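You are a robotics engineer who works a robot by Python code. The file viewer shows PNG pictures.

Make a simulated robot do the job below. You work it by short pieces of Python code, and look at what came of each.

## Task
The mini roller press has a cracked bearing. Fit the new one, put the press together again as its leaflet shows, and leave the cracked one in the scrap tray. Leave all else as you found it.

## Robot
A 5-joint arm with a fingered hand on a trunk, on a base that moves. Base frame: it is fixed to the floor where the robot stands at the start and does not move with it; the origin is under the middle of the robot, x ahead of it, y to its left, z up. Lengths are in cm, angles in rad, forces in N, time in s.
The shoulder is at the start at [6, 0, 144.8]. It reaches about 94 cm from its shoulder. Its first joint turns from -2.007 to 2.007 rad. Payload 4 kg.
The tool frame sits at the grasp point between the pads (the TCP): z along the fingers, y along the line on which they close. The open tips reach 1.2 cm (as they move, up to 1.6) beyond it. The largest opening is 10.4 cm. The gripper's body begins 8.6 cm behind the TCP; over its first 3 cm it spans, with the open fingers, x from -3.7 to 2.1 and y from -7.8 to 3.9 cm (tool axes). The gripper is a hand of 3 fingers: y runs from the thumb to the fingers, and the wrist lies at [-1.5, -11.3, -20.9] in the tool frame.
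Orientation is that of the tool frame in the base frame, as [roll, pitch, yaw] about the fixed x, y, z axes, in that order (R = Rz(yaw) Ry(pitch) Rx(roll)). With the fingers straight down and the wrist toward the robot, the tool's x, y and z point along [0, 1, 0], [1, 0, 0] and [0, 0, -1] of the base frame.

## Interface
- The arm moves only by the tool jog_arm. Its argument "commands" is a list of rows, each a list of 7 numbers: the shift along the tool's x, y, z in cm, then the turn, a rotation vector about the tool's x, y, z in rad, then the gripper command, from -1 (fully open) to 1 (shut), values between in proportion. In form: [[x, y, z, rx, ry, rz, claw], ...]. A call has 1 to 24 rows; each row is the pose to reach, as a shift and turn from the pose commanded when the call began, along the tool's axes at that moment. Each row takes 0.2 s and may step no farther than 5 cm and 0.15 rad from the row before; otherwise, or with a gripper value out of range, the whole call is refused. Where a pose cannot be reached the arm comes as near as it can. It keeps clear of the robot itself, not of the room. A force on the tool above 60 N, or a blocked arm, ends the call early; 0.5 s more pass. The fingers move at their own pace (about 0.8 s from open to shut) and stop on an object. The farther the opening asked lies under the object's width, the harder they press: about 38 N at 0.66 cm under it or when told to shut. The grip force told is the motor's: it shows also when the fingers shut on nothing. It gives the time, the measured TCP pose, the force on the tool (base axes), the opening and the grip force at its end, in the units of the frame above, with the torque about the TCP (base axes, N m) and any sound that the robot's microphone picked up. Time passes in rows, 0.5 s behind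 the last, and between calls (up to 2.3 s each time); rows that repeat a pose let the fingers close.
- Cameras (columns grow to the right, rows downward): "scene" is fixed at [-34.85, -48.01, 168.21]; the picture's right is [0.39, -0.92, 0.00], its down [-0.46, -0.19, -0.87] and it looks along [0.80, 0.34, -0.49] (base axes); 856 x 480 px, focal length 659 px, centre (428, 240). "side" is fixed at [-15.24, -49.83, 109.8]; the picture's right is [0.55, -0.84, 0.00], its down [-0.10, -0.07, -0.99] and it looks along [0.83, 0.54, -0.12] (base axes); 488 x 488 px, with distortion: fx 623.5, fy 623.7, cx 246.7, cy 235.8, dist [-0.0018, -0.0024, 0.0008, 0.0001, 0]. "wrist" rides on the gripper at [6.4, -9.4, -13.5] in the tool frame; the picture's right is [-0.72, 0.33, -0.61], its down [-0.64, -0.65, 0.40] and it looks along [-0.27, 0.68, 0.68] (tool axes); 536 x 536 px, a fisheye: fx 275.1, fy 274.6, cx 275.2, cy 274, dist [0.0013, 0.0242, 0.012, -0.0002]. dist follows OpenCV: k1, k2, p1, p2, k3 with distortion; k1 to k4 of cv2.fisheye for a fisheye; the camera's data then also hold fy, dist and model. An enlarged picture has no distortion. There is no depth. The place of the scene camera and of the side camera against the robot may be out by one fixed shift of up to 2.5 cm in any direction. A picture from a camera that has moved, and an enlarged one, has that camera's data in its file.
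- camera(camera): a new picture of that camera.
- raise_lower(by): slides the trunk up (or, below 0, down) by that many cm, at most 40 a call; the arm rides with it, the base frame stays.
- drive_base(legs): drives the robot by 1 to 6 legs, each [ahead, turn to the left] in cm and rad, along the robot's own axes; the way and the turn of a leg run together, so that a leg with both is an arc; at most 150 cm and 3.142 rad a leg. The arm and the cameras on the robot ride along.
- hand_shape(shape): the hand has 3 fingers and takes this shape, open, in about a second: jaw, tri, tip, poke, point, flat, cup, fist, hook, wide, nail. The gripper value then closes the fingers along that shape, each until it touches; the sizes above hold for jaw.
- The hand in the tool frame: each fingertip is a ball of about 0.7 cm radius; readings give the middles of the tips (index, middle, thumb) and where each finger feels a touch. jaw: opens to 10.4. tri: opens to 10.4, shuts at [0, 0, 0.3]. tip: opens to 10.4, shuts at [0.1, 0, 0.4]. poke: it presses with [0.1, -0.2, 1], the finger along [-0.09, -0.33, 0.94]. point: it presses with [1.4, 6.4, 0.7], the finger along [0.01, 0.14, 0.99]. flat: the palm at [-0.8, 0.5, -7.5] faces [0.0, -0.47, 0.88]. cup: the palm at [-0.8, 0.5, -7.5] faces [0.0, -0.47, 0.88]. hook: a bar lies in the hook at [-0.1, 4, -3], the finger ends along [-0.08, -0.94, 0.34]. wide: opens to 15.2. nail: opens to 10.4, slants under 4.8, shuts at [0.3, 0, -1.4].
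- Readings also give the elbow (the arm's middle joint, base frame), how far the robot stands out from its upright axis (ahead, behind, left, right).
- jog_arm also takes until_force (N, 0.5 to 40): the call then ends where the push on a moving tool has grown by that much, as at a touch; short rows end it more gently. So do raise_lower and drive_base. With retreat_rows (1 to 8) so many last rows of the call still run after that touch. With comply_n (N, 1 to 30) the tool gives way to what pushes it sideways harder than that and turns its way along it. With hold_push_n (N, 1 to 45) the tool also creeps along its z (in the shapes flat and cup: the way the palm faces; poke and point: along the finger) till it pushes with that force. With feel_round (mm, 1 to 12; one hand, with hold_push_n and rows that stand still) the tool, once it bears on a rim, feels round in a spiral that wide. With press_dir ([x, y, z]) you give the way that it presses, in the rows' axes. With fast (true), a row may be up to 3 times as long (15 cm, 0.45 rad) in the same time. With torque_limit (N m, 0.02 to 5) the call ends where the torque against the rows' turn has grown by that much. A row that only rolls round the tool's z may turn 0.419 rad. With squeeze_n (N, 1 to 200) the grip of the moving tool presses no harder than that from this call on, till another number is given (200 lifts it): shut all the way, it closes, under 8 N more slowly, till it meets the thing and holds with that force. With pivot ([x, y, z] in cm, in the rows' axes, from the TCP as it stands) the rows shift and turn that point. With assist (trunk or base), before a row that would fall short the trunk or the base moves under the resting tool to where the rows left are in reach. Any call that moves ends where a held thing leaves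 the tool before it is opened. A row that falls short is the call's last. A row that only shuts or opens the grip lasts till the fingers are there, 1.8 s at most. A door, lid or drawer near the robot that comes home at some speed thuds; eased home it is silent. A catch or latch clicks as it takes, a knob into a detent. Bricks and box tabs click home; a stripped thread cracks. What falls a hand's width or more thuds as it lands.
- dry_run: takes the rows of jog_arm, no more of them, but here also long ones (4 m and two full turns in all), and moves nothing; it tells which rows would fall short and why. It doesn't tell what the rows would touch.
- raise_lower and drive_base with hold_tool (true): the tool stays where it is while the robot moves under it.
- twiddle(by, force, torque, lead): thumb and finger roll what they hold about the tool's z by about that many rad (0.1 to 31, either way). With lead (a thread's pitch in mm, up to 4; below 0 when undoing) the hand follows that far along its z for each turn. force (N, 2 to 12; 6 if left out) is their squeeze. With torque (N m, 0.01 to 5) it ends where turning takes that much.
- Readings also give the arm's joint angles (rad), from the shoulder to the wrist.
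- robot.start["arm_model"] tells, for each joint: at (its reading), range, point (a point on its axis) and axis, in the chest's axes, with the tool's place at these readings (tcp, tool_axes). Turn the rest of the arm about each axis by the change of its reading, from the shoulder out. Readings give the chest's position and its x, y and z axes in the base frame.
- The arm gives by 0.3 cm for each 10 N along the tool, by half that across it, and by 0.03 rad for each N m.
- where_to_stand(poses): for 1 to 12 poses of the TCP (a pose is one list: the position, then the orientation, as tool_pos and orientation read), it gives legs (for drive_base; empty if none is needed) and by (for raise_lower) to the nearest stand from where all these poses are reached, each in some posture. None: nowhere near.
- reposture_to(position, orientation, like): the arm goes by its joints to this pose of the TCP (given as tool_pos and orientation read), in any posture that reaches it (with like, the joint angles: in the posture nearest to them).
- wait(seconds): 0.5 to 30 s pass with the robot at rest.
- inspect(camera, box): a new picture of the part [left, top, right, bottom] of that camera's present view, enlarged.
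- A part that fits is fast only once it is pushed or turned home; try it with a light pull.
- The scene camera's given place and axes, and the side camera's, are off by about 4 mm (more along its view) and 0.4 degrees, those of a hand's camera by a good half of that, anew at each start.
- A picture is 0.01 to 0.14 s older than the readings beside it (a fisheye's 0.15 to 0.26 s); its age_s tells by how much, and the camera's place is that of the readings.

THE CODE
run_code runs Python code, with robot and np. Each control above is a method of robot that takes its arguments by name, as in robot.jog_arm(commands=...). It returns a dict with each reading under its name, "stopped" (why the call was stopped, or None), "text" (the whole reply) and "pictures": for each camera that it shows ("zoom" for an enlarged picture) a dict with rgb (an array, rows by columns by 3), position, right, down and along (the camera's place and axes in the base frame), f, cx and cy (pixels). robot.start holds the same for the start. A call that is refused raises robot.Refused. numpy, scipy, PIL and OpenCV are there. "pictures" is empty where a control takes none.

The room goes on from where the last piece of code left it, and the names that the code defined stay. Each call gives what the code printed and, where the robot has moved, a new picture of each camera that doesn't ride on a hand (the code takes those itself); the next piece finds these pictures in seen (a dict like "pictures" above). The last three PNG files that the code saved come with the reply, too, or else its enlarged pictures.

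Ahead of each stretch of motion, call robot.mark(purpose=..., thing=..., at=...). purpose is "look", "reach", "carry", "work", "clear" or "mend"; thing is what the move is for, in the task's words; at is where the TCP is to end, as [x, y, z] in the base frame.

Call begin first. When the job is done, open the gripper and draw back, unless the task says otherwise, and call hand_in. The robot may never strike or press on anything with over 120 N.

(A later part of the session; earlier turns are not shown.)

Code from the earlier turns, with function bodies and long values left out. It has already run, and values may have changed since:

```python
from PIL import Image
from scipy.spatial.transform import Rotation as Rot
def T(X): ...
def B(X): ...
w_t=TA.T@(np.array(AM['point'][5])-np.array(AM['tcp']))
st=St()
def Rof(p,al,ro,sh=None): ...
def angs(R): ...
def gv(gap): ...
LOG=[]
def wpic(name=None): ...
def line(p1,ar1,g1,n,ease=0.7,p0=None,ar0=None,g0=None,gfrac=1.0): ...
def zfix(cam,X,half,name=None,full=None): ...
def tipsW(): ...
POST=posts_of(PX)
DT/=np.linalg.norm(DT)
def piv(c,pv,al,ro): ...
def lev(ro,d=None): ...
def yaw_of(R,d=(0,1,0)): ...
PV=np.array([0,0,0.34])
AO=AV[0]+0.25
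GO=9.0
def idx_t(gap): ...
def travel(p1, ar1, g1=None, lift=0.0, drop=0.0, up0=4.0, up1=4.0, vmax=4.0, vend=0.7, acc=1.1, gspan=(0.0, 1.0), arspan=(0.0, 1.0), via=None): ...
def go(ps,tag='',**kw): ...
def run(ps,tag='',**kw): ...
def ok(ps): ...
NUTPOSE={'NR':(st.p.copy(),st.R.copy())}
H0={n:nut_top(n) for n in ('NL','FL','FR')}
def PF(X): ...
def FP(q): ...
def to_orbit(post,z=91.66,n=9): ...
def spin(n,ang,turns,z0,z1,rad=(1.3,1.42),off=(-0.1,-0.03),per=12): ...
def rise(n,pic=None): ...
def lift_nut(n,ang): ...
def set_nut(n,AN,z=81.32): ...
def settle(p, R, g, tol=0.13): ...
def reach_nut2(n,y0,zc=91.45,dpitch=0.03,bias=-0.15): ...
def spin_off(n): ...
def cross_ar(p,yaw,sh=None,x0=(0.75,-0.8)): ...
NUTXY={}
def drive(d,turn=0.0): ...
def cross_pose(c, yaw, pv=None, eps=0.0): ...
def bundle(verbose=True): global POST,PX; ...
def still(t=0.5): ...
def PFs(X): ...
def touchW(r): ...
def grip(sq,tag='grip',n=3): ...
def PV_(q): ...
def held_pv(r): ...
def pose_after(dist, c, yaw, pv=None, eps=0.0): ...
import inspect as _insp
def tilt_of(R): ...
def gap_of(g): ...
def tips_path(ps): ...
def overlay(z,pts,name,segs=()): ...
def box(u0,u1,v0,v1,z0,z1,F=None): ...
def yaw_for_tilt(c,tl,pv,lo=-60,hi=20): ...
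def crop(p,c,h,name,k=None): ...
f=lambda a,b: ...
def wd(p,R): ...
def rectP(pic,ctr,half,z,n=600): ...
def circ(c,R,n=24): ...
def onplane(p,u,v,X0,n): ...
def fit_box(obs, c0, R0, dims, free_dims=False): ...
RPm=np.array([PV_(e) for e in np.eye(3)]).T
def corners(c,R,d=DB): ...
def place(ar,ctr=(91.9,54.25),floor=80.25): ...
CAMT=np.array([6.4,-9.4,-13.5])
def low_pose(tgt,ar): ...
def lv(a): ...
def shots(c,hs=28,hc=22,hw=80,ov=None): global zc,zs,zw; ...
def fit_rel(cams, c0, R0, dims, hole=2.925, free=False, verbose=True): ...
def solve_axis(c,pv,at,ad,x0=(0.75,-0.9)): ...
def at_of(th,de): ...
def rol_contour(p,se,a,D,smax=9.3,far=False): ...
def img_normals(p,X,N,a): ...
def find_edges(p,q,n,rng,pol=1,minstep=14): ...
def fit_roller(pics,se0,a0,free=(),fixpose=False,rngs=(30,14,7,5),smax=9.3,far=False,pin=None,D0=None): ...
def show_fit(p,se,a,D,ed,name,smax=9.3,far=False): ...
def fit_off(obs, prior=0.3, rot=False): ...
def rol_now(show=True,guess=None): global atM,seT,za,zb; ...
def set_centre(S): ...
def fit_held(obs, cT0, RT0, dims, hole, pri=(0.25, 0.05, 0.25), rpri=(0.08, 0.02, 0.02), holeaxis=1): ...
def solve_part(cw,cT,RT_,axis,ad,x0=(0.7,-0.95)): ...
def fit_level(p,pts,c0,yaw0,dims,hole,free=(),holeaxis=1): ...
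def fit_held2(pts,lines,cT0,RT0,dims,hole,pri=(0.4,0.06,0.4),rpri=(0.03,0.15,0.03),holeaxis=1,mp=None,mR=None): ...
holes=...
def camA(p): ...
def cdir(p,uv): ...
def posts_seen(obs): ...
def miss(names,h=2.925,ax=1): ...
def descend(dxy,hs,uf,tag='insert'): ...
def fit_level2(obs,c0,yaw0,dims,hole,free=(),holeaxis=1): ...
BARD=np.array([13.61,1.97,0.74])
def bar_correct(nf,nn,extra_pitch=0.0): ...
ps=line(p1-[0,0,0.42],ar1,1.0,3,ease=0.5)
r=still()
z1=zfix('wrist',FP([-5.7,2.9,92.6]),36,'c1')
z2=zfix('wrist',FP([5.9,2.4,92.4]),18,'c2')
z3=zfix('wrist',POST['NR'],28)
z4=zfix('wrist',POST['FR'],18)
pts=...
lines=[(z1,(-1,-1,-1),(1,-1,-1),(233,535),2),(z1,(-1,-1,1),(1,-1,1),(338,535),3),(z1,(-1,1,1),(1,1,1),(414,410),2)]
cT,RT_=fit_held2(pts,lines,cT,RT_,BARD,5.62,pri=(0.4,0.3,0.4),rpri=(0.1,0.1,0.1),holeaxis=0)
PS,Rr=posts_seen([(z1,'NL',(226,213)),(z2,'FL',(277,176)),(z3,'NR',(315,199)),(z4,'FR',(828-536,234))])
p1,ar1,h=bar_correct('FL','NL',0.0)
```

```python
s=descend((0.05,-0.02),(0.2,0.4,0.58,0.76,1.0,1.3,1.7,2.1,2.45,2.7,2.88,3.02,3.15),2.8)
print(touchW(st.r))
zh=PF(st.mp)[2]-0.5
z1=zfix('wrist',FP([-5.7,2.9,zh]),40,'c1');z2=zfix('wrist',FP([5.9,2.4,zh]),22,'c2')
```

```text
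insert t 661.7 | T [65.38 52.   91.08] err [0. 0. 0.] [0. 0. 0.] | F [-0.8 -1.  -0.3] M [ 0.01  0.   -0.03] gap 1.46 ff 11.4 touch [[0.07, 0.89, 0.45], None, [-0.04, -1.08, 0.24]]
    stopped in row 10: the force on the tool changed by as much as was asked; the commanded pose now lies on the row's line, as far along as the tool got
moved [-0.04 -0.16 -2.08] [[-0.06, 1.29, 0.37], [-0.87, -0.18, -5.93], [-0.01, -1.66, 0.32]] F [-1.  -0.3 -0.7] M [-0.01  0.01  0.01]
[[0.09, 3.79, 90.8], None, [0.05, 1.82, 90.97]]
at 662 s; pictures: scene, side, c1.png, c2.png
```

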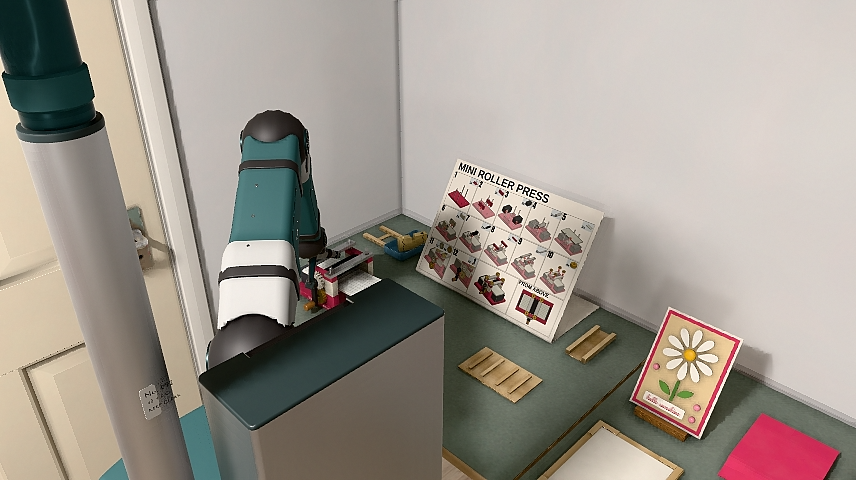

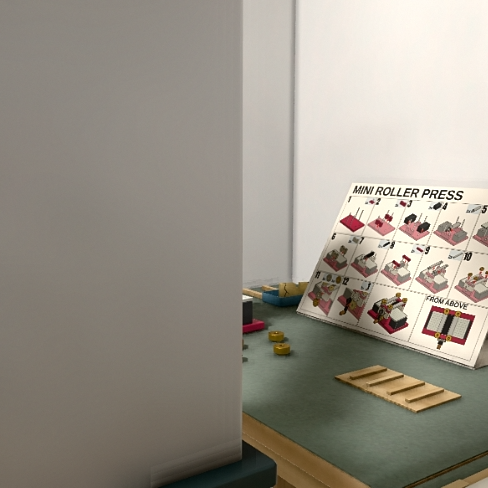

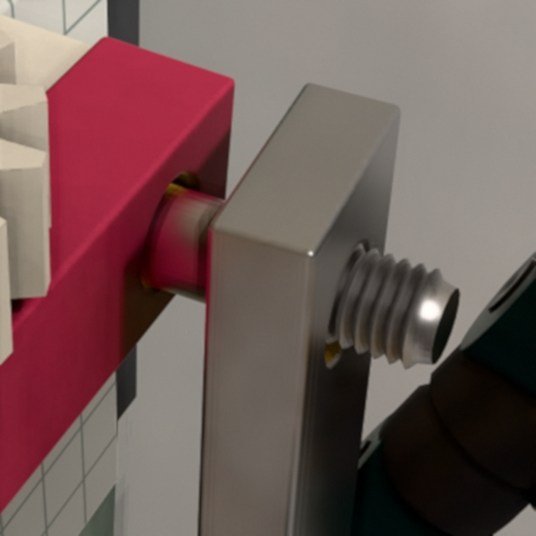

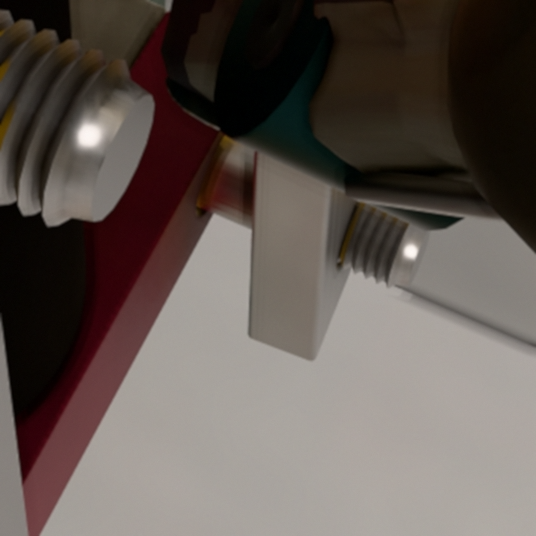

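```python
s=descend((-0.05,0.04),(0.2,0.4,0.56,0.7,0.82,0.94),3.2)
print(touchW(st.r))
zh=PF(st.mp)[2]-0.5
z1=zfix('wrist',FP([-5.7,2.9,zh]),40,'c1');z2=zfix('wrist',FP([5.9,2.4,zh]),22,'c2')
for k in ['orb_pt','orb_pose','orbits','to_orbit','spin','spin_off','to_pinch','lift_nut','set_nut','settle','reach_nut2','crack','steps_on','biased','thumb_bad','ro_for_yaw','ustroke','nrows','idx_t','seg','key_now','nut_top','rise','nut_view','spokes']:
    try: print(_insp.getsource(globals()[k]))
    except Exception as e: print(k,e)
```

```text
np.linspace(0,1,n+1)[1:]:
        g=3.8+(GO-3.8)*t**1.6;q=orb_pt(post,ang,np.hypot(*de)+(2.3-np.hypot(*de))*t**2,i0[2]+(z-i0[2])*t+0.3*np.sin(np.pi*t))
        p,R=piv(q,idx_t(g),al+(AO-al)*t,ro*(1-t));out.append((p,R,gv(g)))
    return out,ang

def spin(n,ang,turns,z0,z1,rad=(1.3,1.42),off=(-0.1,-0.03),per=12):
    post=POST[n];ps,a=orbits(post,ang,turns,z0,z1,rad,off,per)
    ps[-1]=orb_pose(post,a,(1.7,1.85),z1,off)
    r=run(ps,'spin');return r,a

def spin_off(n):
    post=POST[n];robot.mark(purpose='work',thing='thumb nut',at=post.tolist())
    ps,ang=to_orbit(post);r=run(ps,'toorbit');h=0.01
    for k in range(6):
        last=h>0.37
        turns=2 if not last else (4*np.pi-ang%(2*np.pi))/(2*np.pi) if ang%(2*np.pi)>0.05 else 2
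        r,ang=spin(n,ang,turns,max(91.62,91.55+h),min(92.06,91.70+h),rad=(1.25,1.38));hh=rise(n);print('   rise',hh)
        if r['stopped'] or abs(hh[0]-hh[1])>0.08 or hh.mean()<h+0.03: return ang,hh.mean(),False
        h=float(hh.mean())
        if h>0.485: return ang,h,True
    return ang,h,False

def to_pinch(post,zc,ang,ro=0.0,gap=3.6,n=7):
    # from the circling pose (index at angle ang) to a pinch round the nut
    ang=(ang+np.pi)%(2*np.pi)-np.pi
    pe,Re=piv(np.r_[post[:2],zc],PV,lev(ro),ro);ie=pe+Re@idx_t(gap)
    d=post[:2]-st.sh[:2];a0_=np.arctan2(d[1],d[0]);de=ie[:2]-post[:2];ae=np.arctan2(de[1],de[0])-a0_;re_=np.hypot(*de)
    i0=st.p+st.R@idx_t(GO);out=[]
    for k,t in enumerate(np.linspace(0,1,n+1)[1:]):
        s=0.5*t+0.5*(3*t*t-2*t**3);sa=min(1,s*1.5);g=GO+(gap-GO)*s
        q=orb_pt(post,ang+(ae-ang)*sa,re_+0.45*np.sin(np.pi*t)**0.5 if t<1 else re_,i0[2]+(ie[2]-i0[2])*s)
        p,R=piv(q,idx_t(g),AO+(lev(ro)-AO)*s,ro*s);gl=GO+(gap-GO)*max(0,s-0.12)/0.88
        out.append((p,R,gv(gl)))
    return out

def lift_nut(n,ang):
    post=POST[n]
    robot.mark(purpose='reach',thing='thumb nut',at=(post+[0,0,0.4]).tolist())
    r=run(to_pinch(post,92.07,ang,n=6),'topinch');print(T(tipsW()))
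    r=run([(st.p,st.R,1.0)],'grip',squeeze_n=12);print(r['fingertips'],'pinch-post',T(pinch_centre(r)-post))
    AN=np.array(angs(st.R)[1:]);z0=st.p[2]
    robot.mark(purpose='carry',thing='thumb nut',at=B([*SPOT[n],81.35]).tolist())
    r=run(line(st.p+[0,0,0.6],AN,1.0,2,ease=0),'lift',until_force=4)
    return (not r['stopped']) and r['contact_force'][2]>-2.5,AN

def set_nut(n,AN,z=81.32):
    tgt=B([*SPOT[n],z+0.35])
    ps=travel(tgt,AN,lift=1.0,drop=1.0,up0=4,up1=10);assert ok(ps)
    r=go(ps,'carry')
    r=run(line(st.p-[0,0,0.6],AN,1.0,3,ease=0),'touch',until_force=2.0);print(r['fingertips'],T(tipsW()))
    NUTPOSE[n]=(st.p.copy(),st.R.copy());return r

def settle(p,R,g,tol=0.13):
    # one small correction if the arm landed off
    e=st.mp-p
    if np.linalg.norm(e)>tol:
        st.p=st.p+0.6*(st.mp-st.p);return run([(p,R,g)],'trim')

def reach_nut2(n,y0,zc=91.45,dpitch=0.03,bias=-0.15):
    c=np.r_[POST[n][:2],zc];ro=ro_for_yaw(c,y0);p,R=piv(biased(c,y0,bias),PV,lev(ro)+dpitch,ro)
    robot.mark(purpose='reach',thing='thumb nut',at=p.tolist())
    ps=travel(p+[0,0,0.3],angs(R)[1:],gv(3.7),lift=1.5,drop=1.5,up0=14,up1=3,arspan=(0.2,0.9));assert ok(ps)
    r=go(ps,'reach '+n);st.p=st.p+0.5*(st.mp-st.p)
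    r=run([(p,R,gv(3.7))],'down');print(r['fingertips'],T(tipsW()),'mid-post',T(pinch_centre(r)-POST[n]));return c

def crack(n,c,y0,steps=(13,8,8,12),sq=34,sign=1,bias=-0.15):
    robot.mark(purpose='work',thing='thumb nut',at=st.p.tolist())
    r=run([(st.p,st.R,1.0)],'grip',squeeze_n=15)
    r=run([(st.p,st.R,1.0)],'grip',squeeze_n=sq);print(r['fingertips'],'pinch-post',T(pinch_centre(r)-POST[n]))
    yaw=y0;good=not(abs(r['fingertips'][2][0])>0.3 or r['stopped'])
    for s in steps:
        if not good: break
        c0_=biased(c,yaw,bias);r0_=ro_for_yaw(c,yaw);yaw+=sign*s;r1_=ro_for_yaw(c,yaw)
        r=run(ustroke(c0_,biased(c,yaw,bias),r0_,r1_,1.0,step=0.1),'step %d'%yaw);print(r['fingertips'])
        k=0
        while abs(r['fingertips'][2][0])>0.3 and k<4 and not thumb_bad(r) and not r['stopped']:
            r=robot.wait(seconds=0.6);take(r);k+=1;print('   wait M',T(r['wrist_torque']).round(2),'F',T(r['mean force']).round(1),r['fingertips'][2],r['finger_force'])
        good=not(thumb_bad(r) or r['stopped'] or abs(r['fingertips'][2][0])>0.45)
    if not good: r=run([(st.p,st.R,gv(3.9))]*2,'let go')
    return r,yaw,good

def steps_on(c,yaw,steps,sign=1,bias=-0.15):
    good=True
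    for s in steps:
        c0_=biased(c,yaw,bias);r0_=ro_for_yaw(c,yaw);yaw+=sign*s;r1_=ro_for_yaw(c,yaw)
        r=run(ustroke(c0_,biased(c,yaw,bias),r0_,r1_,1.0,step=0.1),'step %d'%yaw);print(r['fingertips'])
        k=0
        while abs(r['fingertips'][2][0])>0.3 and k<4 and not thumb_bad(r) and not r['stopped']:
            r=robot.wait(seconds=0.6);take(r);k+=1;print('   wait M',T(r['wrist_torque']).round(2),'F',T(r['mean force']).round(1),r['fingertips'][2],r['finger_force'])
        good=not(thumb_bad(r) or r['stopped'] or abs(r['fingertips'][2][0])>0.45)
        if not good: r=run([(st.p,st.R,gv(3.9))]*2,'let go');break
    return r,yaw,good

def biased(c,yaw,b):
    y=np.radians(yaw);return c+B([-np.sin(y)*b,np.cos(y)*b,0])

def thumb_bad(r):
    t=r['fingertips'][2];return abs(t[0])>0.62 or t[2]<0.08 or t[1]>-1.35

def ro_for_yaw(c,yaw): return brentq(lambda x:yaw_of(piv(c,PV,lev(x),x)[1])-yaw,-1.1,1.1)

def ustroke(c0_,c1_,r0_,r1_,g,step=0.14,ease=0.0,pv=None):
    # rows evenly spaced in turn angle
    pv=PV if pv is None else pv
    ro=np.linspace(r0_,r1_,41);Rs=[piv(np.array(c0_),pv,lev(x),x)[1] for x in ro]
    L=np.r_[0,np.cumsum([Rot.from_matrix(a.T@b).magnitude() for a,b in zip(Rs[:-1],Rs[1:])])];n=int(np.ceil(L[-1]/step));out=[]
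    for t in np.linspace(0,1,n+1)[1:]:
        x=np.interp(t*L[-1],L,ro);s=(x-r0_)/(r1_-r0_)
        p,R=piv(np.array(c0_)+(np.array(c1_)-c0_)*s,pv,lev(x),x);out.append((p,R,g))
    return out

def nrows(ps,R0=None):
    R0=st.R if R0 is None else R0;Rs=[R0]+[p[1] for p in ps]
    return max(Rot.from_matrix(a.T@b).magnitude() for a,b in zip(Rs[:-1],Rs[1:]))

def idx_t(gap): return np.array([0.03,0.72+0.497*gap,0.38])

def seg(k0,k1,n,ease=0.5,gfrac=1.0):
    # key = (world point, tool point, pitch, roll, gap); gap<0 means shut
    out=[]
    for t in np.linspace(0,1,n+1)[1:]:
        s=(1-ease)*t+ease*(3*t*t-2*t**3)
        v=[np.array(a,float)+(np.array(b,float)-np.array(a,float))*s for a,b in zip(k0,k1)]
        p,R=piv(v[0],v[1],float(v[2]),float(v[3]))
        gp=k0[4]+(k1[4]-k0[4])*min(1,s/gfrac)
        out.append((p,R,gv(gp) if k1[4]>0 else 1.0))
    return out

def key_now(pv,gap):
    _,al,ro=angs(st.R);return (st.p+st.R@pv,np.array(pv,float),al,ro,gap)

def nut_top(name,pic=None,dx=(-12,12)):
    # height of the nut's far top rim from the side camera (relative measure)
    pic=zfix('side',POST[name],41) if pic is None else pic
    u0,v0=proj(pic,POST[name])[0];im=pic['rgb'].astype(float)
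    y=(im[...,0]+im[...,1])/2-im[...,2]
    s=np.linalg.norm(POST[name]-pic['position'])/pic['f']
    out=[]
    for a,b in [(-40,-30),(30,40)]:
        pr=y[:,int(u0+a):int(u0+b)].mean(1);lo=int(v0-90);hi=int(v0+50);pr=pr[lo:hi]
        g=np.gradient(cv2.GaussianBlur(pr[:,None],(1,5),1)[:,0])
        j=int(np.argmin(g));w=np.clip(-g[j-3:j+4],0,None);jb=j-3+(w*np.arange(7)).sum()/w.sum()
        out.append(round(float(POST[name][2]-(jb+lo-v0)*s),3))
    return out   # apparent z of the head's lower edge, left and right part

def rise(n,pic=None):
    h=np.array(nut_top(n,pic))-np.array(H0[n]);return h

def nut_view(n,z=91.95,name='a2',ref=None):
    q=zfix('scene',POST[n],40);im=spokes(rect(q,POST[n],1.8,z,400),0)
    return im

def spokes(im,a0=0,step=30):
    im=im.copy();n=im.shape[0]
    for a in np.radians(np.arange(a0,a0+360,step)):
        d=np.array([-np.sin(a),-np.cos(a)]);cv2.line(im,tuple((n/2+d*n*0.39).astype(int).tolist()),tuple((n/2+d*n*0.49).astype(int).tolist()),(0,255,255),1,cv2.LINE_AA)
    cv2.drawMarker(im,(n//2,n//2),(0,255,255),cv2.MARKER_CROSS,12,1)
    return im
at 664 s; pictures: scene, side, c1.png, c2.png
```

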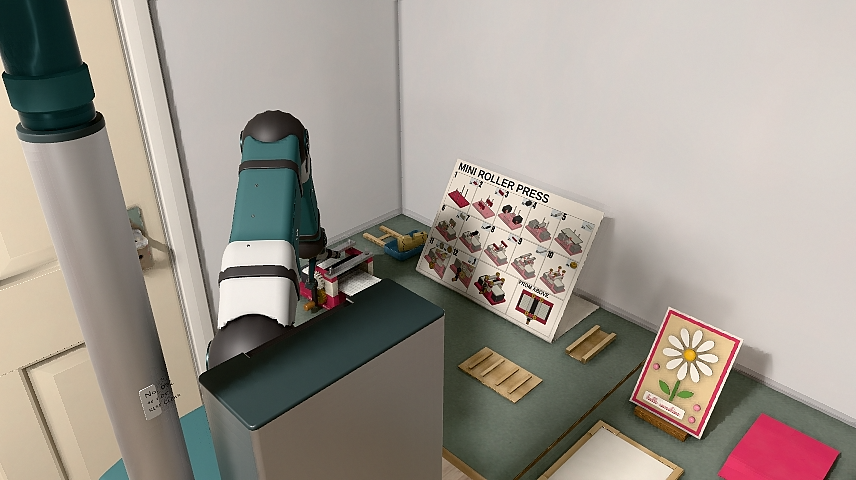

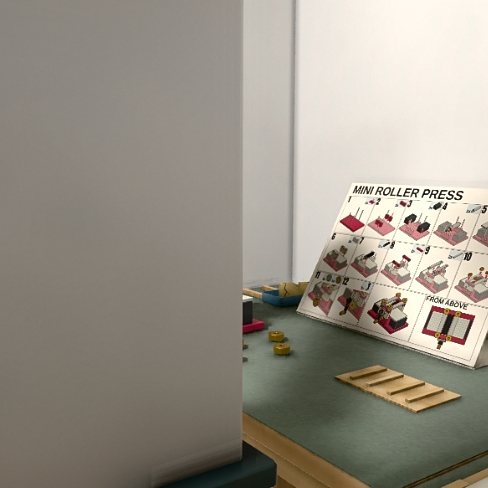

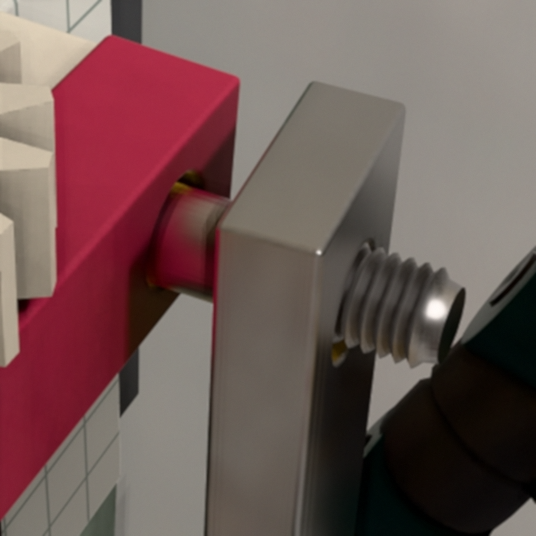

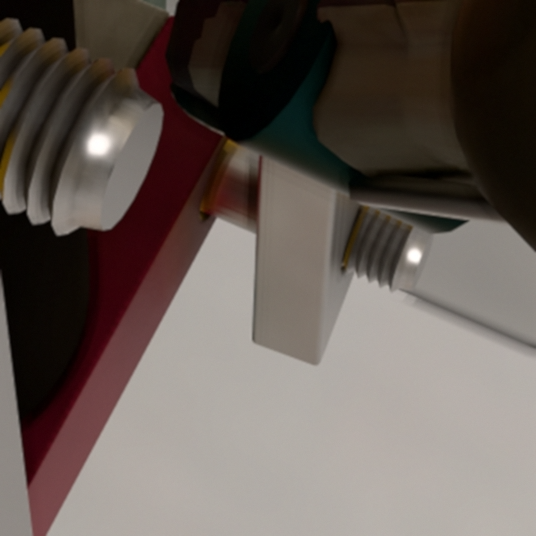

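```python
print(st.r['text'])
print('F',(np.array(st.r['mean force'])@RPm).round(1),'M',(np.array(st.r['wrist_torque'])@RPm).round(2),touchW(st.r),PFs(tipsW()),'cam',PF(st.mp+st.mR@CAMT).round(1))
for l in LOG[-3:]: print(l[0],PF(l[1]).round(2),PF(l[3]).round(2))
zc=zfix('scene',FP([-3,0,90]),35,'s2');pw=wpic('w')
```

```text
clock: 663.9
tool_pos: [79.94, 24.16, 91.04]
orientation: [-3.055, 0.929, 2.945]
contact_force: [-0.4, -1.4, 0.8]
mean force: [-0.06, -1.16, 0.51]
wrist_torque: [0.01, -0.04, -0.01]
finger_gap: 1.46
finger_force: 11.7
shape: tip
fingertips: [[-0.06, 1.29, 0.37], [-0.87, -0.18, -5.93], [-0.01, -1.66, 0.32]]
touch: [[0.03, 0.87, 0.41], -, [0.02, -1.04, 0.24]]
joint angles: [0.723, 0.974, 0.0, 1.632, 0.0, -0.503, -1.196]
elbow: [43.13, 8.6, 133.78]
trunk travel left (down, up): [-69.2, 29.8]
robot x, y, heading: [14.06, -10.63, 1.185]
stands out: [60.9, 28.6, 32.6, 50.4]
chest position: [13.77, -10.44, 117.94]
chest axes: [[0.3741, 0.9274, 0.0001], [-0.9274, 0.3741, 0.0], [0.0, -0.0001, 1.0]]
F [ 0.3 -1.1  0.5] M [ 0.02 -0.03 -0.01] [[0.04, 3.8, 90.73], None, [0.01, 1.89, 90.93]] [[0.04, 4.22, 90.8], [-4.46, 2.75, 95.28], [0.12, 1.28, 90.94]] cam [-14.4  -7.   94.5]
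square [-0.1   3.1  93.26] [-0.18  3.07 93.13]
insert [-0.19  2.92 91.08] [-0.19  2.92 91.08]
insert [-0.22  2.93 91.04] [-0.22  2.93 91.04]
at 664 s; pictures: s2.png, w.png
```

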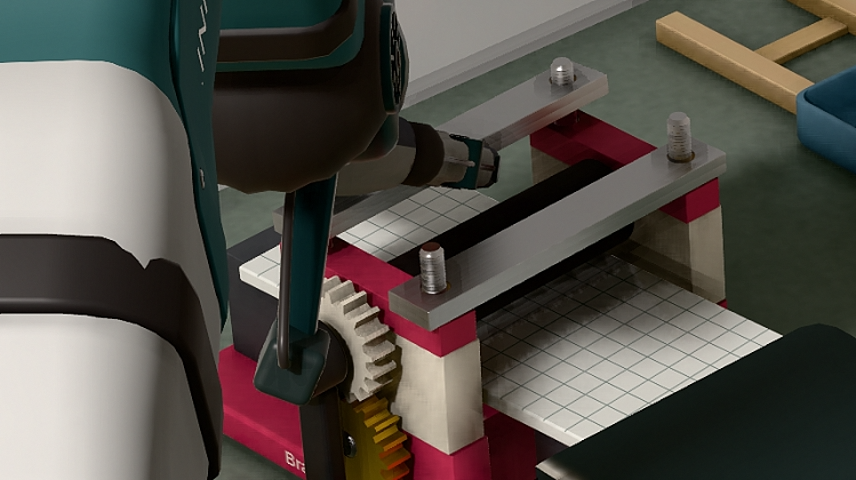

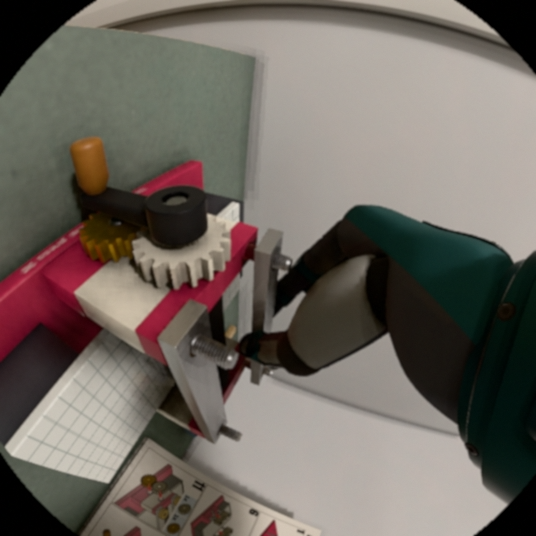

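```python
p0=st.p.copy();R0=st.R.copy()
r=run([(p0+PV_([0.02,-0.14,0.05]),R0,1.0)],'give')
s=descend((0,0),(0.15,0.32,0.48,0.62,0.75,0.88,1.0),3.5)
print(touchW(st.r))
zh=PF(st.mp)[2]-0.5
z1=zfix('wrist',FP([-5.7,2.9,zh]),40,'c1');z2=zfix('wrist',FP([5.9,2.4,zh]),22,'c2')
```

```text
give t 664.1 | T [65.35 52.   91.05] err [-0.02  0.13 -0.04] [0. 0. 0.] | F [-0.9 -0.5  0.4] M [ 0.    0.   -0.01] gap 1.46 ff 12.1 touch [[0.03, 0.87, 0.45], None, [0.02, -1.17, 0.3]]
insert t 665.4 | T [65.43 52.1  91.06] err [0. 0. 0.] [0. 0. 0.] | F [-0.3  1.4  1.2] M [ 0.02 -0.02 -0.04] gap 1.54 ff 11.7 touch [[0.02, 0.86, 0.42], None, [0.03, -1.09, 0.28]]
    stopped in row 4: the force on the tool changed by as much as was asked; the commanded pose now lies on the row's line, as far along as the tool got
moved [0.09 0.09 0.01] [[-0.06, 1.29, 0.37], [-0.87, -0.18, -5.93], [0.03, -1.51, 0.25]] F [-0.3  0.8  1.8] M [-0.01 -0.01 -0.04]
[[0.19, 3.94, 90.76], None, [0.16, 1.91, 90.97]]
at 666 s; pictures: scene, side, c1.png, c2.png
```

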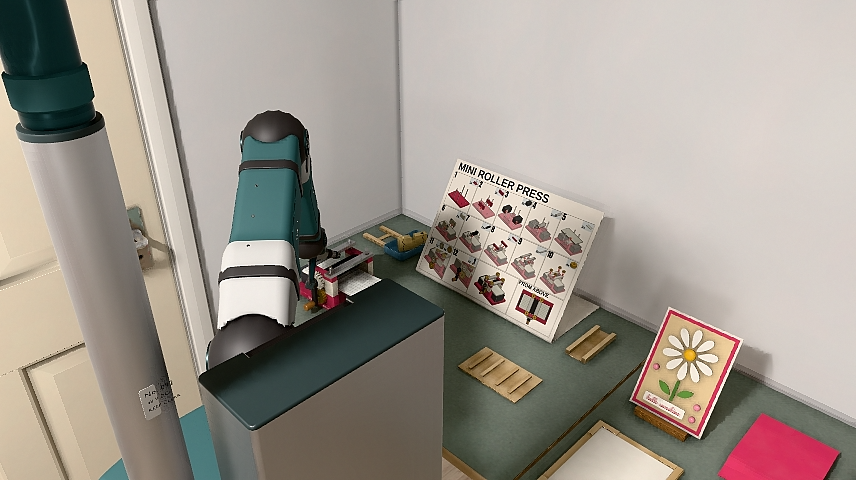

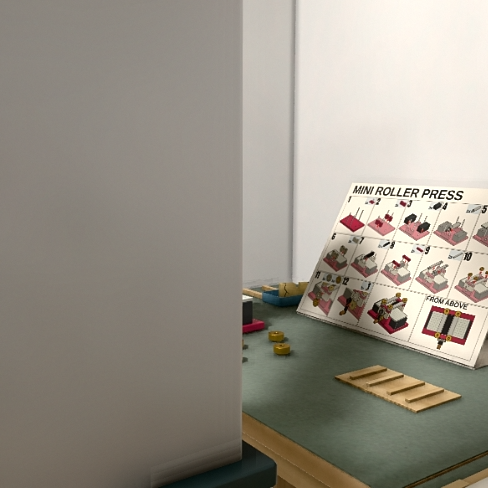

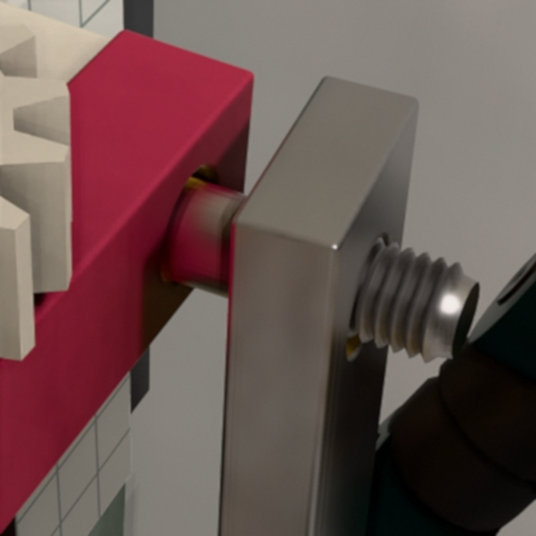

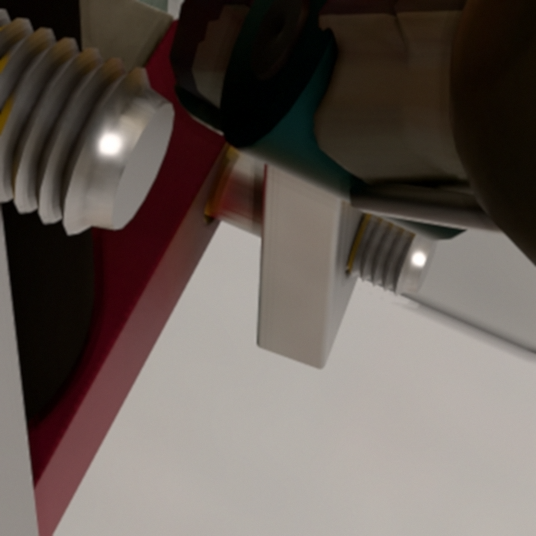

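```python
p0=st.p.copy();R0=st.R.copy();mp1=st.mp.copy()
r=run([(p0+PV_([-0.05,-0.02,0.14]),R0,1.0),(p0+PV_([-0.2,-0.06,0.14]),R0,1.0)],'give',squeeze_n=8)
print(((st.mp-mp1)@RPm).round(2))
s=descend((0,0),(0.15,0.32,0.48,0.62,0.75,0.88,1.0,1.1),3.5)
print(touchW(st.r))
zh=PF(st.mp)[2]-0.5
z1=zfix('wrist',FP([-5.7,2.9,zh]),40,'c1');z2=zfix('wrist',FP([5.9,2.4,zh]),22,'c2')
```

```text
give t 666.7 | T [65.32 51.98 90.99] err [ 0.08 -0.05 -0.21] [-4. -1.  4.] | F [ 0.3  2.2 -1.6] M [-0.01  0.02  0.01] gap 1.53 ff 8.0 touch [[-0.04, 0.98, 0.33], None, [0.09, -1.06, 0.25]]
[-0.12 -0.11 -0.07]
insert t 668.6 | T [65.38 51.98 90.37] err [0. 0. 0.] [0. 0. 0.] | F [-0.9  0.4  0.6] M [ 0.07  0.02 -0.01] gap 1.52 ff 8.0 touch [[0.12, 0.91, 0.39], None, [0.0, -0.97, 0.32]]
    stopped in row 7: the force on the tool changed by as much as was asked; the commanded pose now lies on the row's line, as far along as the tool got
moved [ 0.03  0.03 -0.62] [[0.11, 1.41, 0.44], [-0.87, -0.18, -5.93], [-0.02, -1.58, 0.29]] F [ 0.1 -0.2  1. ] M [-0.01 -0.03 -0.03]
[[-0.01, 3.81, 89.96], None, [0.14, 1.85, 90.22]]
at 669 s; pictures: scene, side, c1.png, c2.png
```

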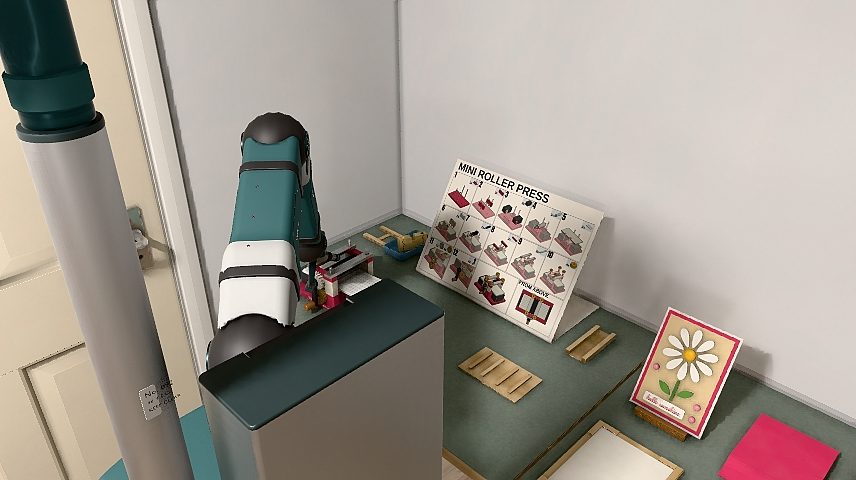

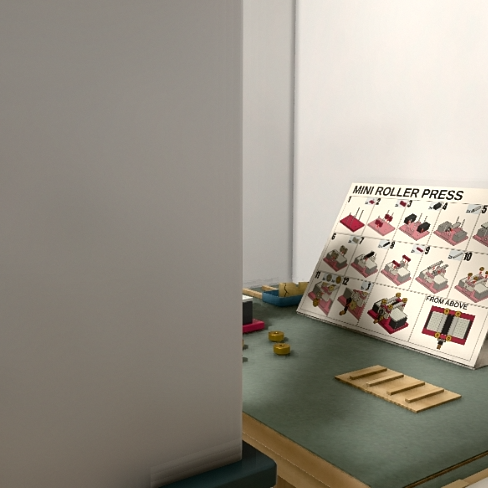

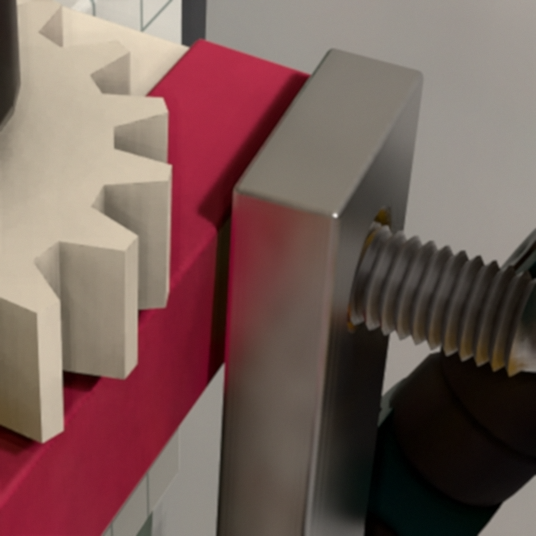

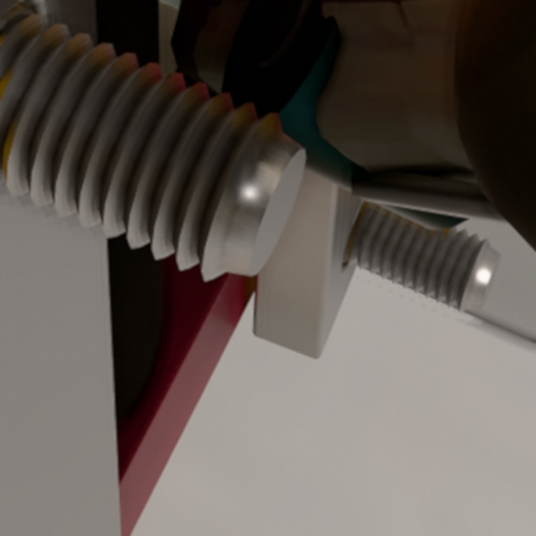

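```python
robot.mark(purpose='clear',thing='left tie bar',at=[float(x) for x in st.p+[0,0,3]])
r=run([(st.p.copy()+[0,0,0.2],st.R.copy(),gv(2.7))],'open')
print(r['fingertips'],touchW(r))
print(GO,AO,DT,H0,{n:(T(v[0]).round(2),np.round(angs(v[1])[1:],2),round(yaw_of(v[1]),1)) for n,v in NUTPOSE.items()},{n:T(v).round(2) for n,v in NUTXY.items()})
r=still()
z1=zfix('wrist',FP([-5.7,2.9,90]),40,'c1')
```

```text
open t 669.8 | T [65.25 52.01 90.41] err [-0.12  0.03 -0.16] [0. 0. 0.] | F [-0.5 -0.4 -0.1] M [ 0.02  0.01 -0.02] gap 1.97 ff 0.0 touch None
[[0.02, 1.66, 0.42], [-0.87, -0.18, -5.93], [0.02, -1.89, 0.26]] []
9.0 1.1750010081789144 [0.   1.   0.05] {'NL': [90.799, 90.821], 'FL': [90.858, 90.86], 'FR': [90.846, 90.838]} {'NR': (array([58.35, 26.92, 81.35]), array([ 0.87, -0.  ]), np.float64(-20.1)), 'NL': (array([62.25, 32.91, 81.31]), array([0.87, 0.  ]), np.float64(-11.7)), 'FL': (array([70.7 , 32.2 , 81.25]), array([ 0.88, -0.  ]), np.float64(-10.4)), 'FR': (array([66.86, 25.64, 81.32]), array([ 0.87, -0.  ]), np.float64(-18.4))} {'NL': array([62.32, 32.44, 81.15]), 'NR': array([58.26, 26.89, 81.17]), 'FL': array([70.64, 31.95, 81.2 ]), 'FR': array([66.86, 25.65, 81.18])}
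at 670 s; pictures: scene, side, c1.png
```

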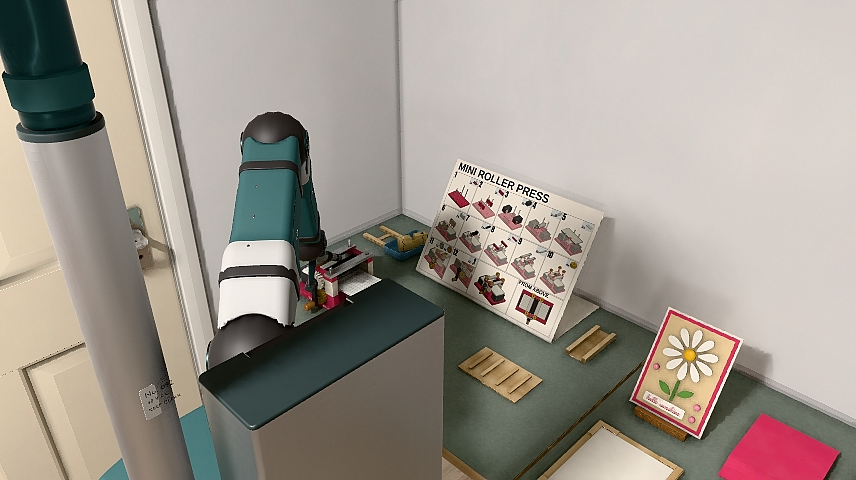

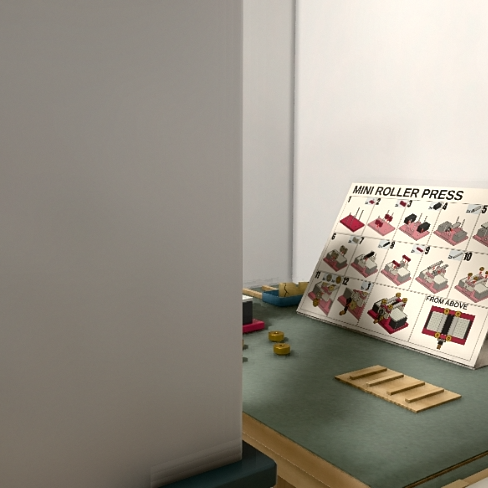

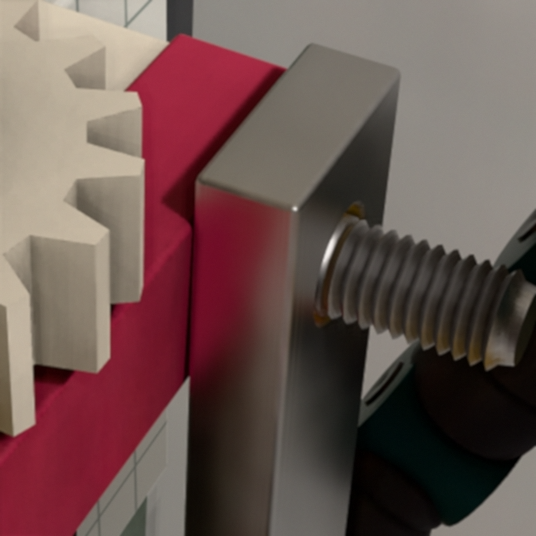

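```python
dA=40.4-T(st.sh)[1]
def vert_pose(c,pv=None,ar=None):
    ar=(0.875,0.0) if ar is None else ar
    return piv(np.array(c,float),PV if pv is None else pv,*ar)
hd=st.cax[:,0]*dA;hd[2]=0;sh=st.sh.copy();st.sh=sh+hd
pP,RP=vert_pose(NUTXY['FR']+[0,0,4.8]);st.sh=sh;pP=pP-hd
print(T(pP),lev(0.0))
ps=travel(pP,(0.875,0.0),gv(3.9),lift=3.2,drop=0.0,up0=4.0,up1=9.0,vmax=4.4,vend=0.8,acc=1.0,gspan=(0.15,0.8),arspan=(0.15,0.95))
print([T(x[0]).round(0).tolist() for x in ps])
robot.mark(purpose='reach',thing='thumb nut',at=[float(x) for x in NUTXY['FR']+[0,0,0.15]])
if ok(ps):
    r=go(ps,'swing')
    r=drive(dA)
    r=still();print(T(tipsW()).round(2))
    zs=zfix('side',FP([0,-1,87]),50,'s1');overlay(zs,list(POST.values()),'s1')
    zc=zfix('scene',B([64.5,29,81]),28,'s2');overlay(zc,list(NUTXY.values()),'s2')
    zw=zfix('wrist',B([64.5,29,81]),110,'w2');overlay(zw,list(NUTXY.values()),'w2')
```

```text
[ 66.67 -13.37  86.32] 0.8711447847545847
[[65.0, 52.0, 91.0], [65.0, 52.0, 92.0], [65.0, 52.0, 93.0], [65.0, 51.0, 94.0], [65.0, 48.0, 95.0], [65.0, 44.0, 95.0], [66.0, 40.0, 96.0], [66.0, 36.0, 96.0], [66.0, 31.0, 95.0], [66.0, 28.0, 95.0], [66.0, 24.0, 95.0], [66.0, 21.0, 95.0], [66.0, 19.0, 95.0], [66.0, 16.0, 95.0], [66.0, 13.0, 94.0], [66.0, 11.0, 94.0], [66.0, 8.0, 94.0], [66.0, 5.0, 93.0], [66.0, 2.0, 93.0], [66.0, -1.0, 92.0], [66.0, -4.0, 92.0], [67.0, -8.0, 90.0], [67.0, -11.0, 89.0], [67.0, -13.0, 88.0], [67.0, -13.0, 86.0]]
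swing t 673.4 | T [65.86 21.4  95.17] err [-0.08  0.01  0.14] [ 5.  4. -2.] | F [0.  0.5 0.8] M [-0.    0.03 -0.03] gap 3.37 ff 0.1 touch None
swing t 676.4 | T [ 66.56 -13.44  86.48] err [-0.11 -0.08  0.16] [ 1. -5. -1.] | F [-0.  -0.5 -0.1] M [ 0.02  0.04 -0.01] gap 3.94 ff 0.1 touch None
drive t 679.1 | T [66.79 25.38 86.51] err [0. 0. 0.] [0. 0. 0.] | F [-0.7 -0.3  0.1] M [-0.03  0.01  0.01] gap 3.94 ff 0.1 touch None
base [16.89 34.09 89.65] shoulder [ 16.81  40.19 117.94]
[[69.24 24.58 86.21]
 [65.9  24.66 91.23]
 [64.23 26.16 86.01]]
at 680 s; pictures: scene, side, s1.png, s2.png, w2.png
```

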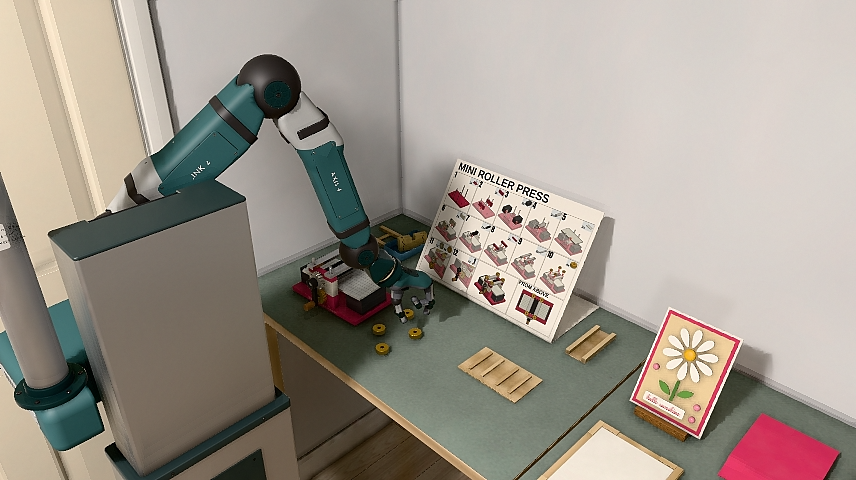

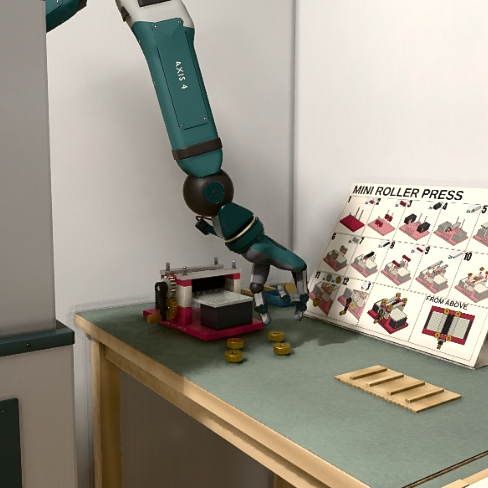

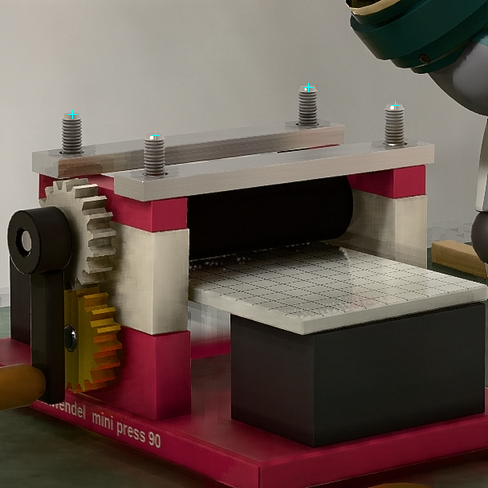

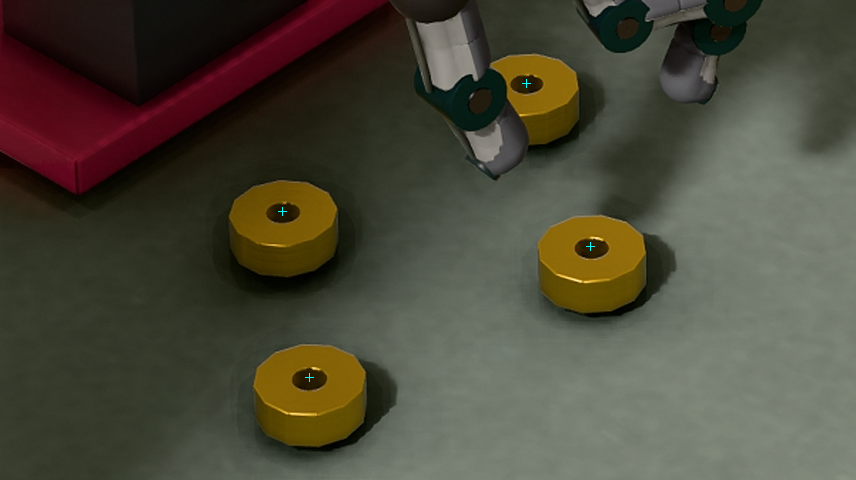

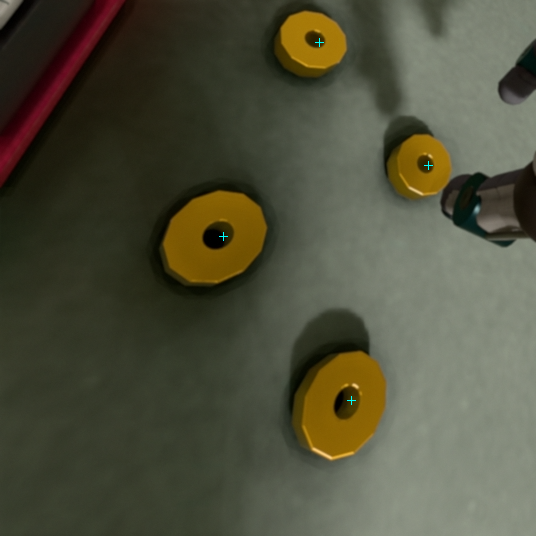

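```python
print(PV,DT,w_t,idx_t(3.8),idx_t(9.0))
print(T(st.p),T(st.mp),angs(st.R),st.g,st.r['fingertips'],st.r['joint angles'])
a=robot.camera(camera='scene')['pictures']['scene'];Image.fromarray(a['rgb']).save('s0.png')
b=robot.camera(camera='side')['pictures']['side'];Image.fromarray(b['rgb']).save('s1.png')
w=wpic('w0')
```

```text
[0.   0.   0.34] [0.   1.   0.05] [ -1.51 -11.35 -20.92] [0.03 2.61 0.38] [0.03 5.19 0.38]
[66.79 25.37 86.51] [66.79 25.33 86.5 ] (np.float64(-0.6957232226350197), np.float64(0.8704083547453272), np.float64(5.589486983259562e-05)) 0.25 [[0.05, 2.54, 0.43], [-0.91, -0.38, -4.76], [-0.01, -2.71, 0.34]] [1.881, 0.768, 0.0, 2.098, 0.0, -0.424, 0.002]
at 680 s; pictures: s0.png, s1.png, w0.png
```

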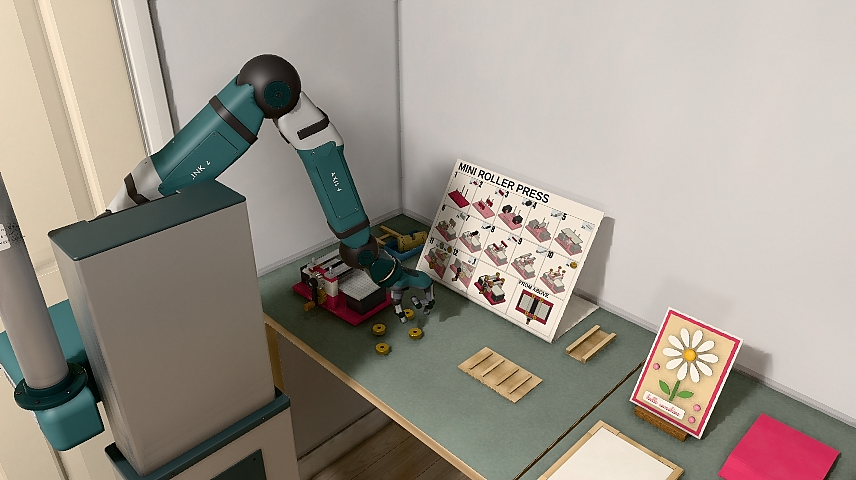

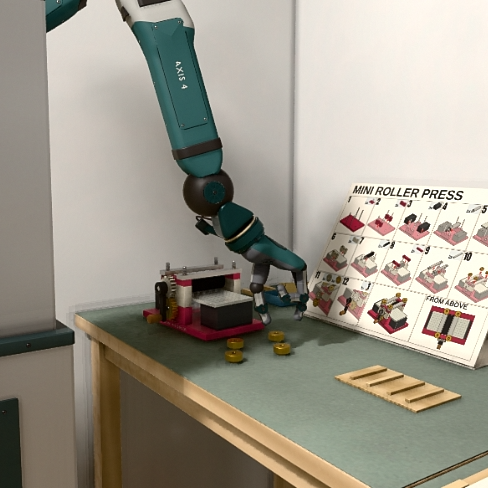

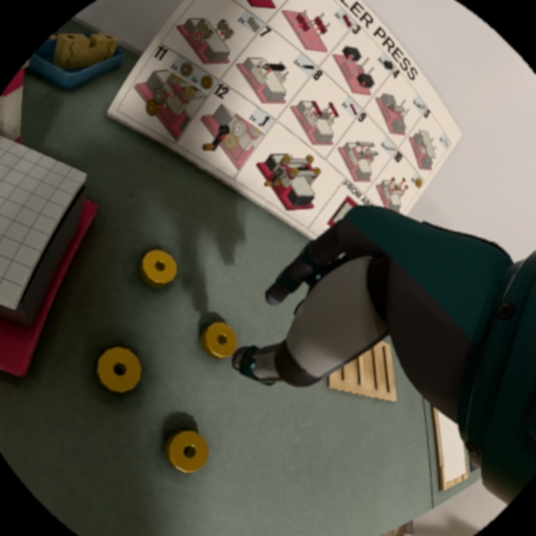

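```python
r=robot.inspect(camera='scene',box=[405,150,615,350])['pictures']['zoom'];Image.fromarray(r['rgb']).save('s0.png')
r=robot.inspect(camera='side',box=[215,310,305,375])['pictures']['zoom'];Image.fromarray(r['rgb']).save('s1.png')
r=robot.inspect(camera='wrist',box=[110,0,470,260])['pictures']['zoom'];Image.fromarray(r['rgb']).save('w0.png')
```

```text
at 680 s; pictures: s0.png, s1.png, w0.png
```

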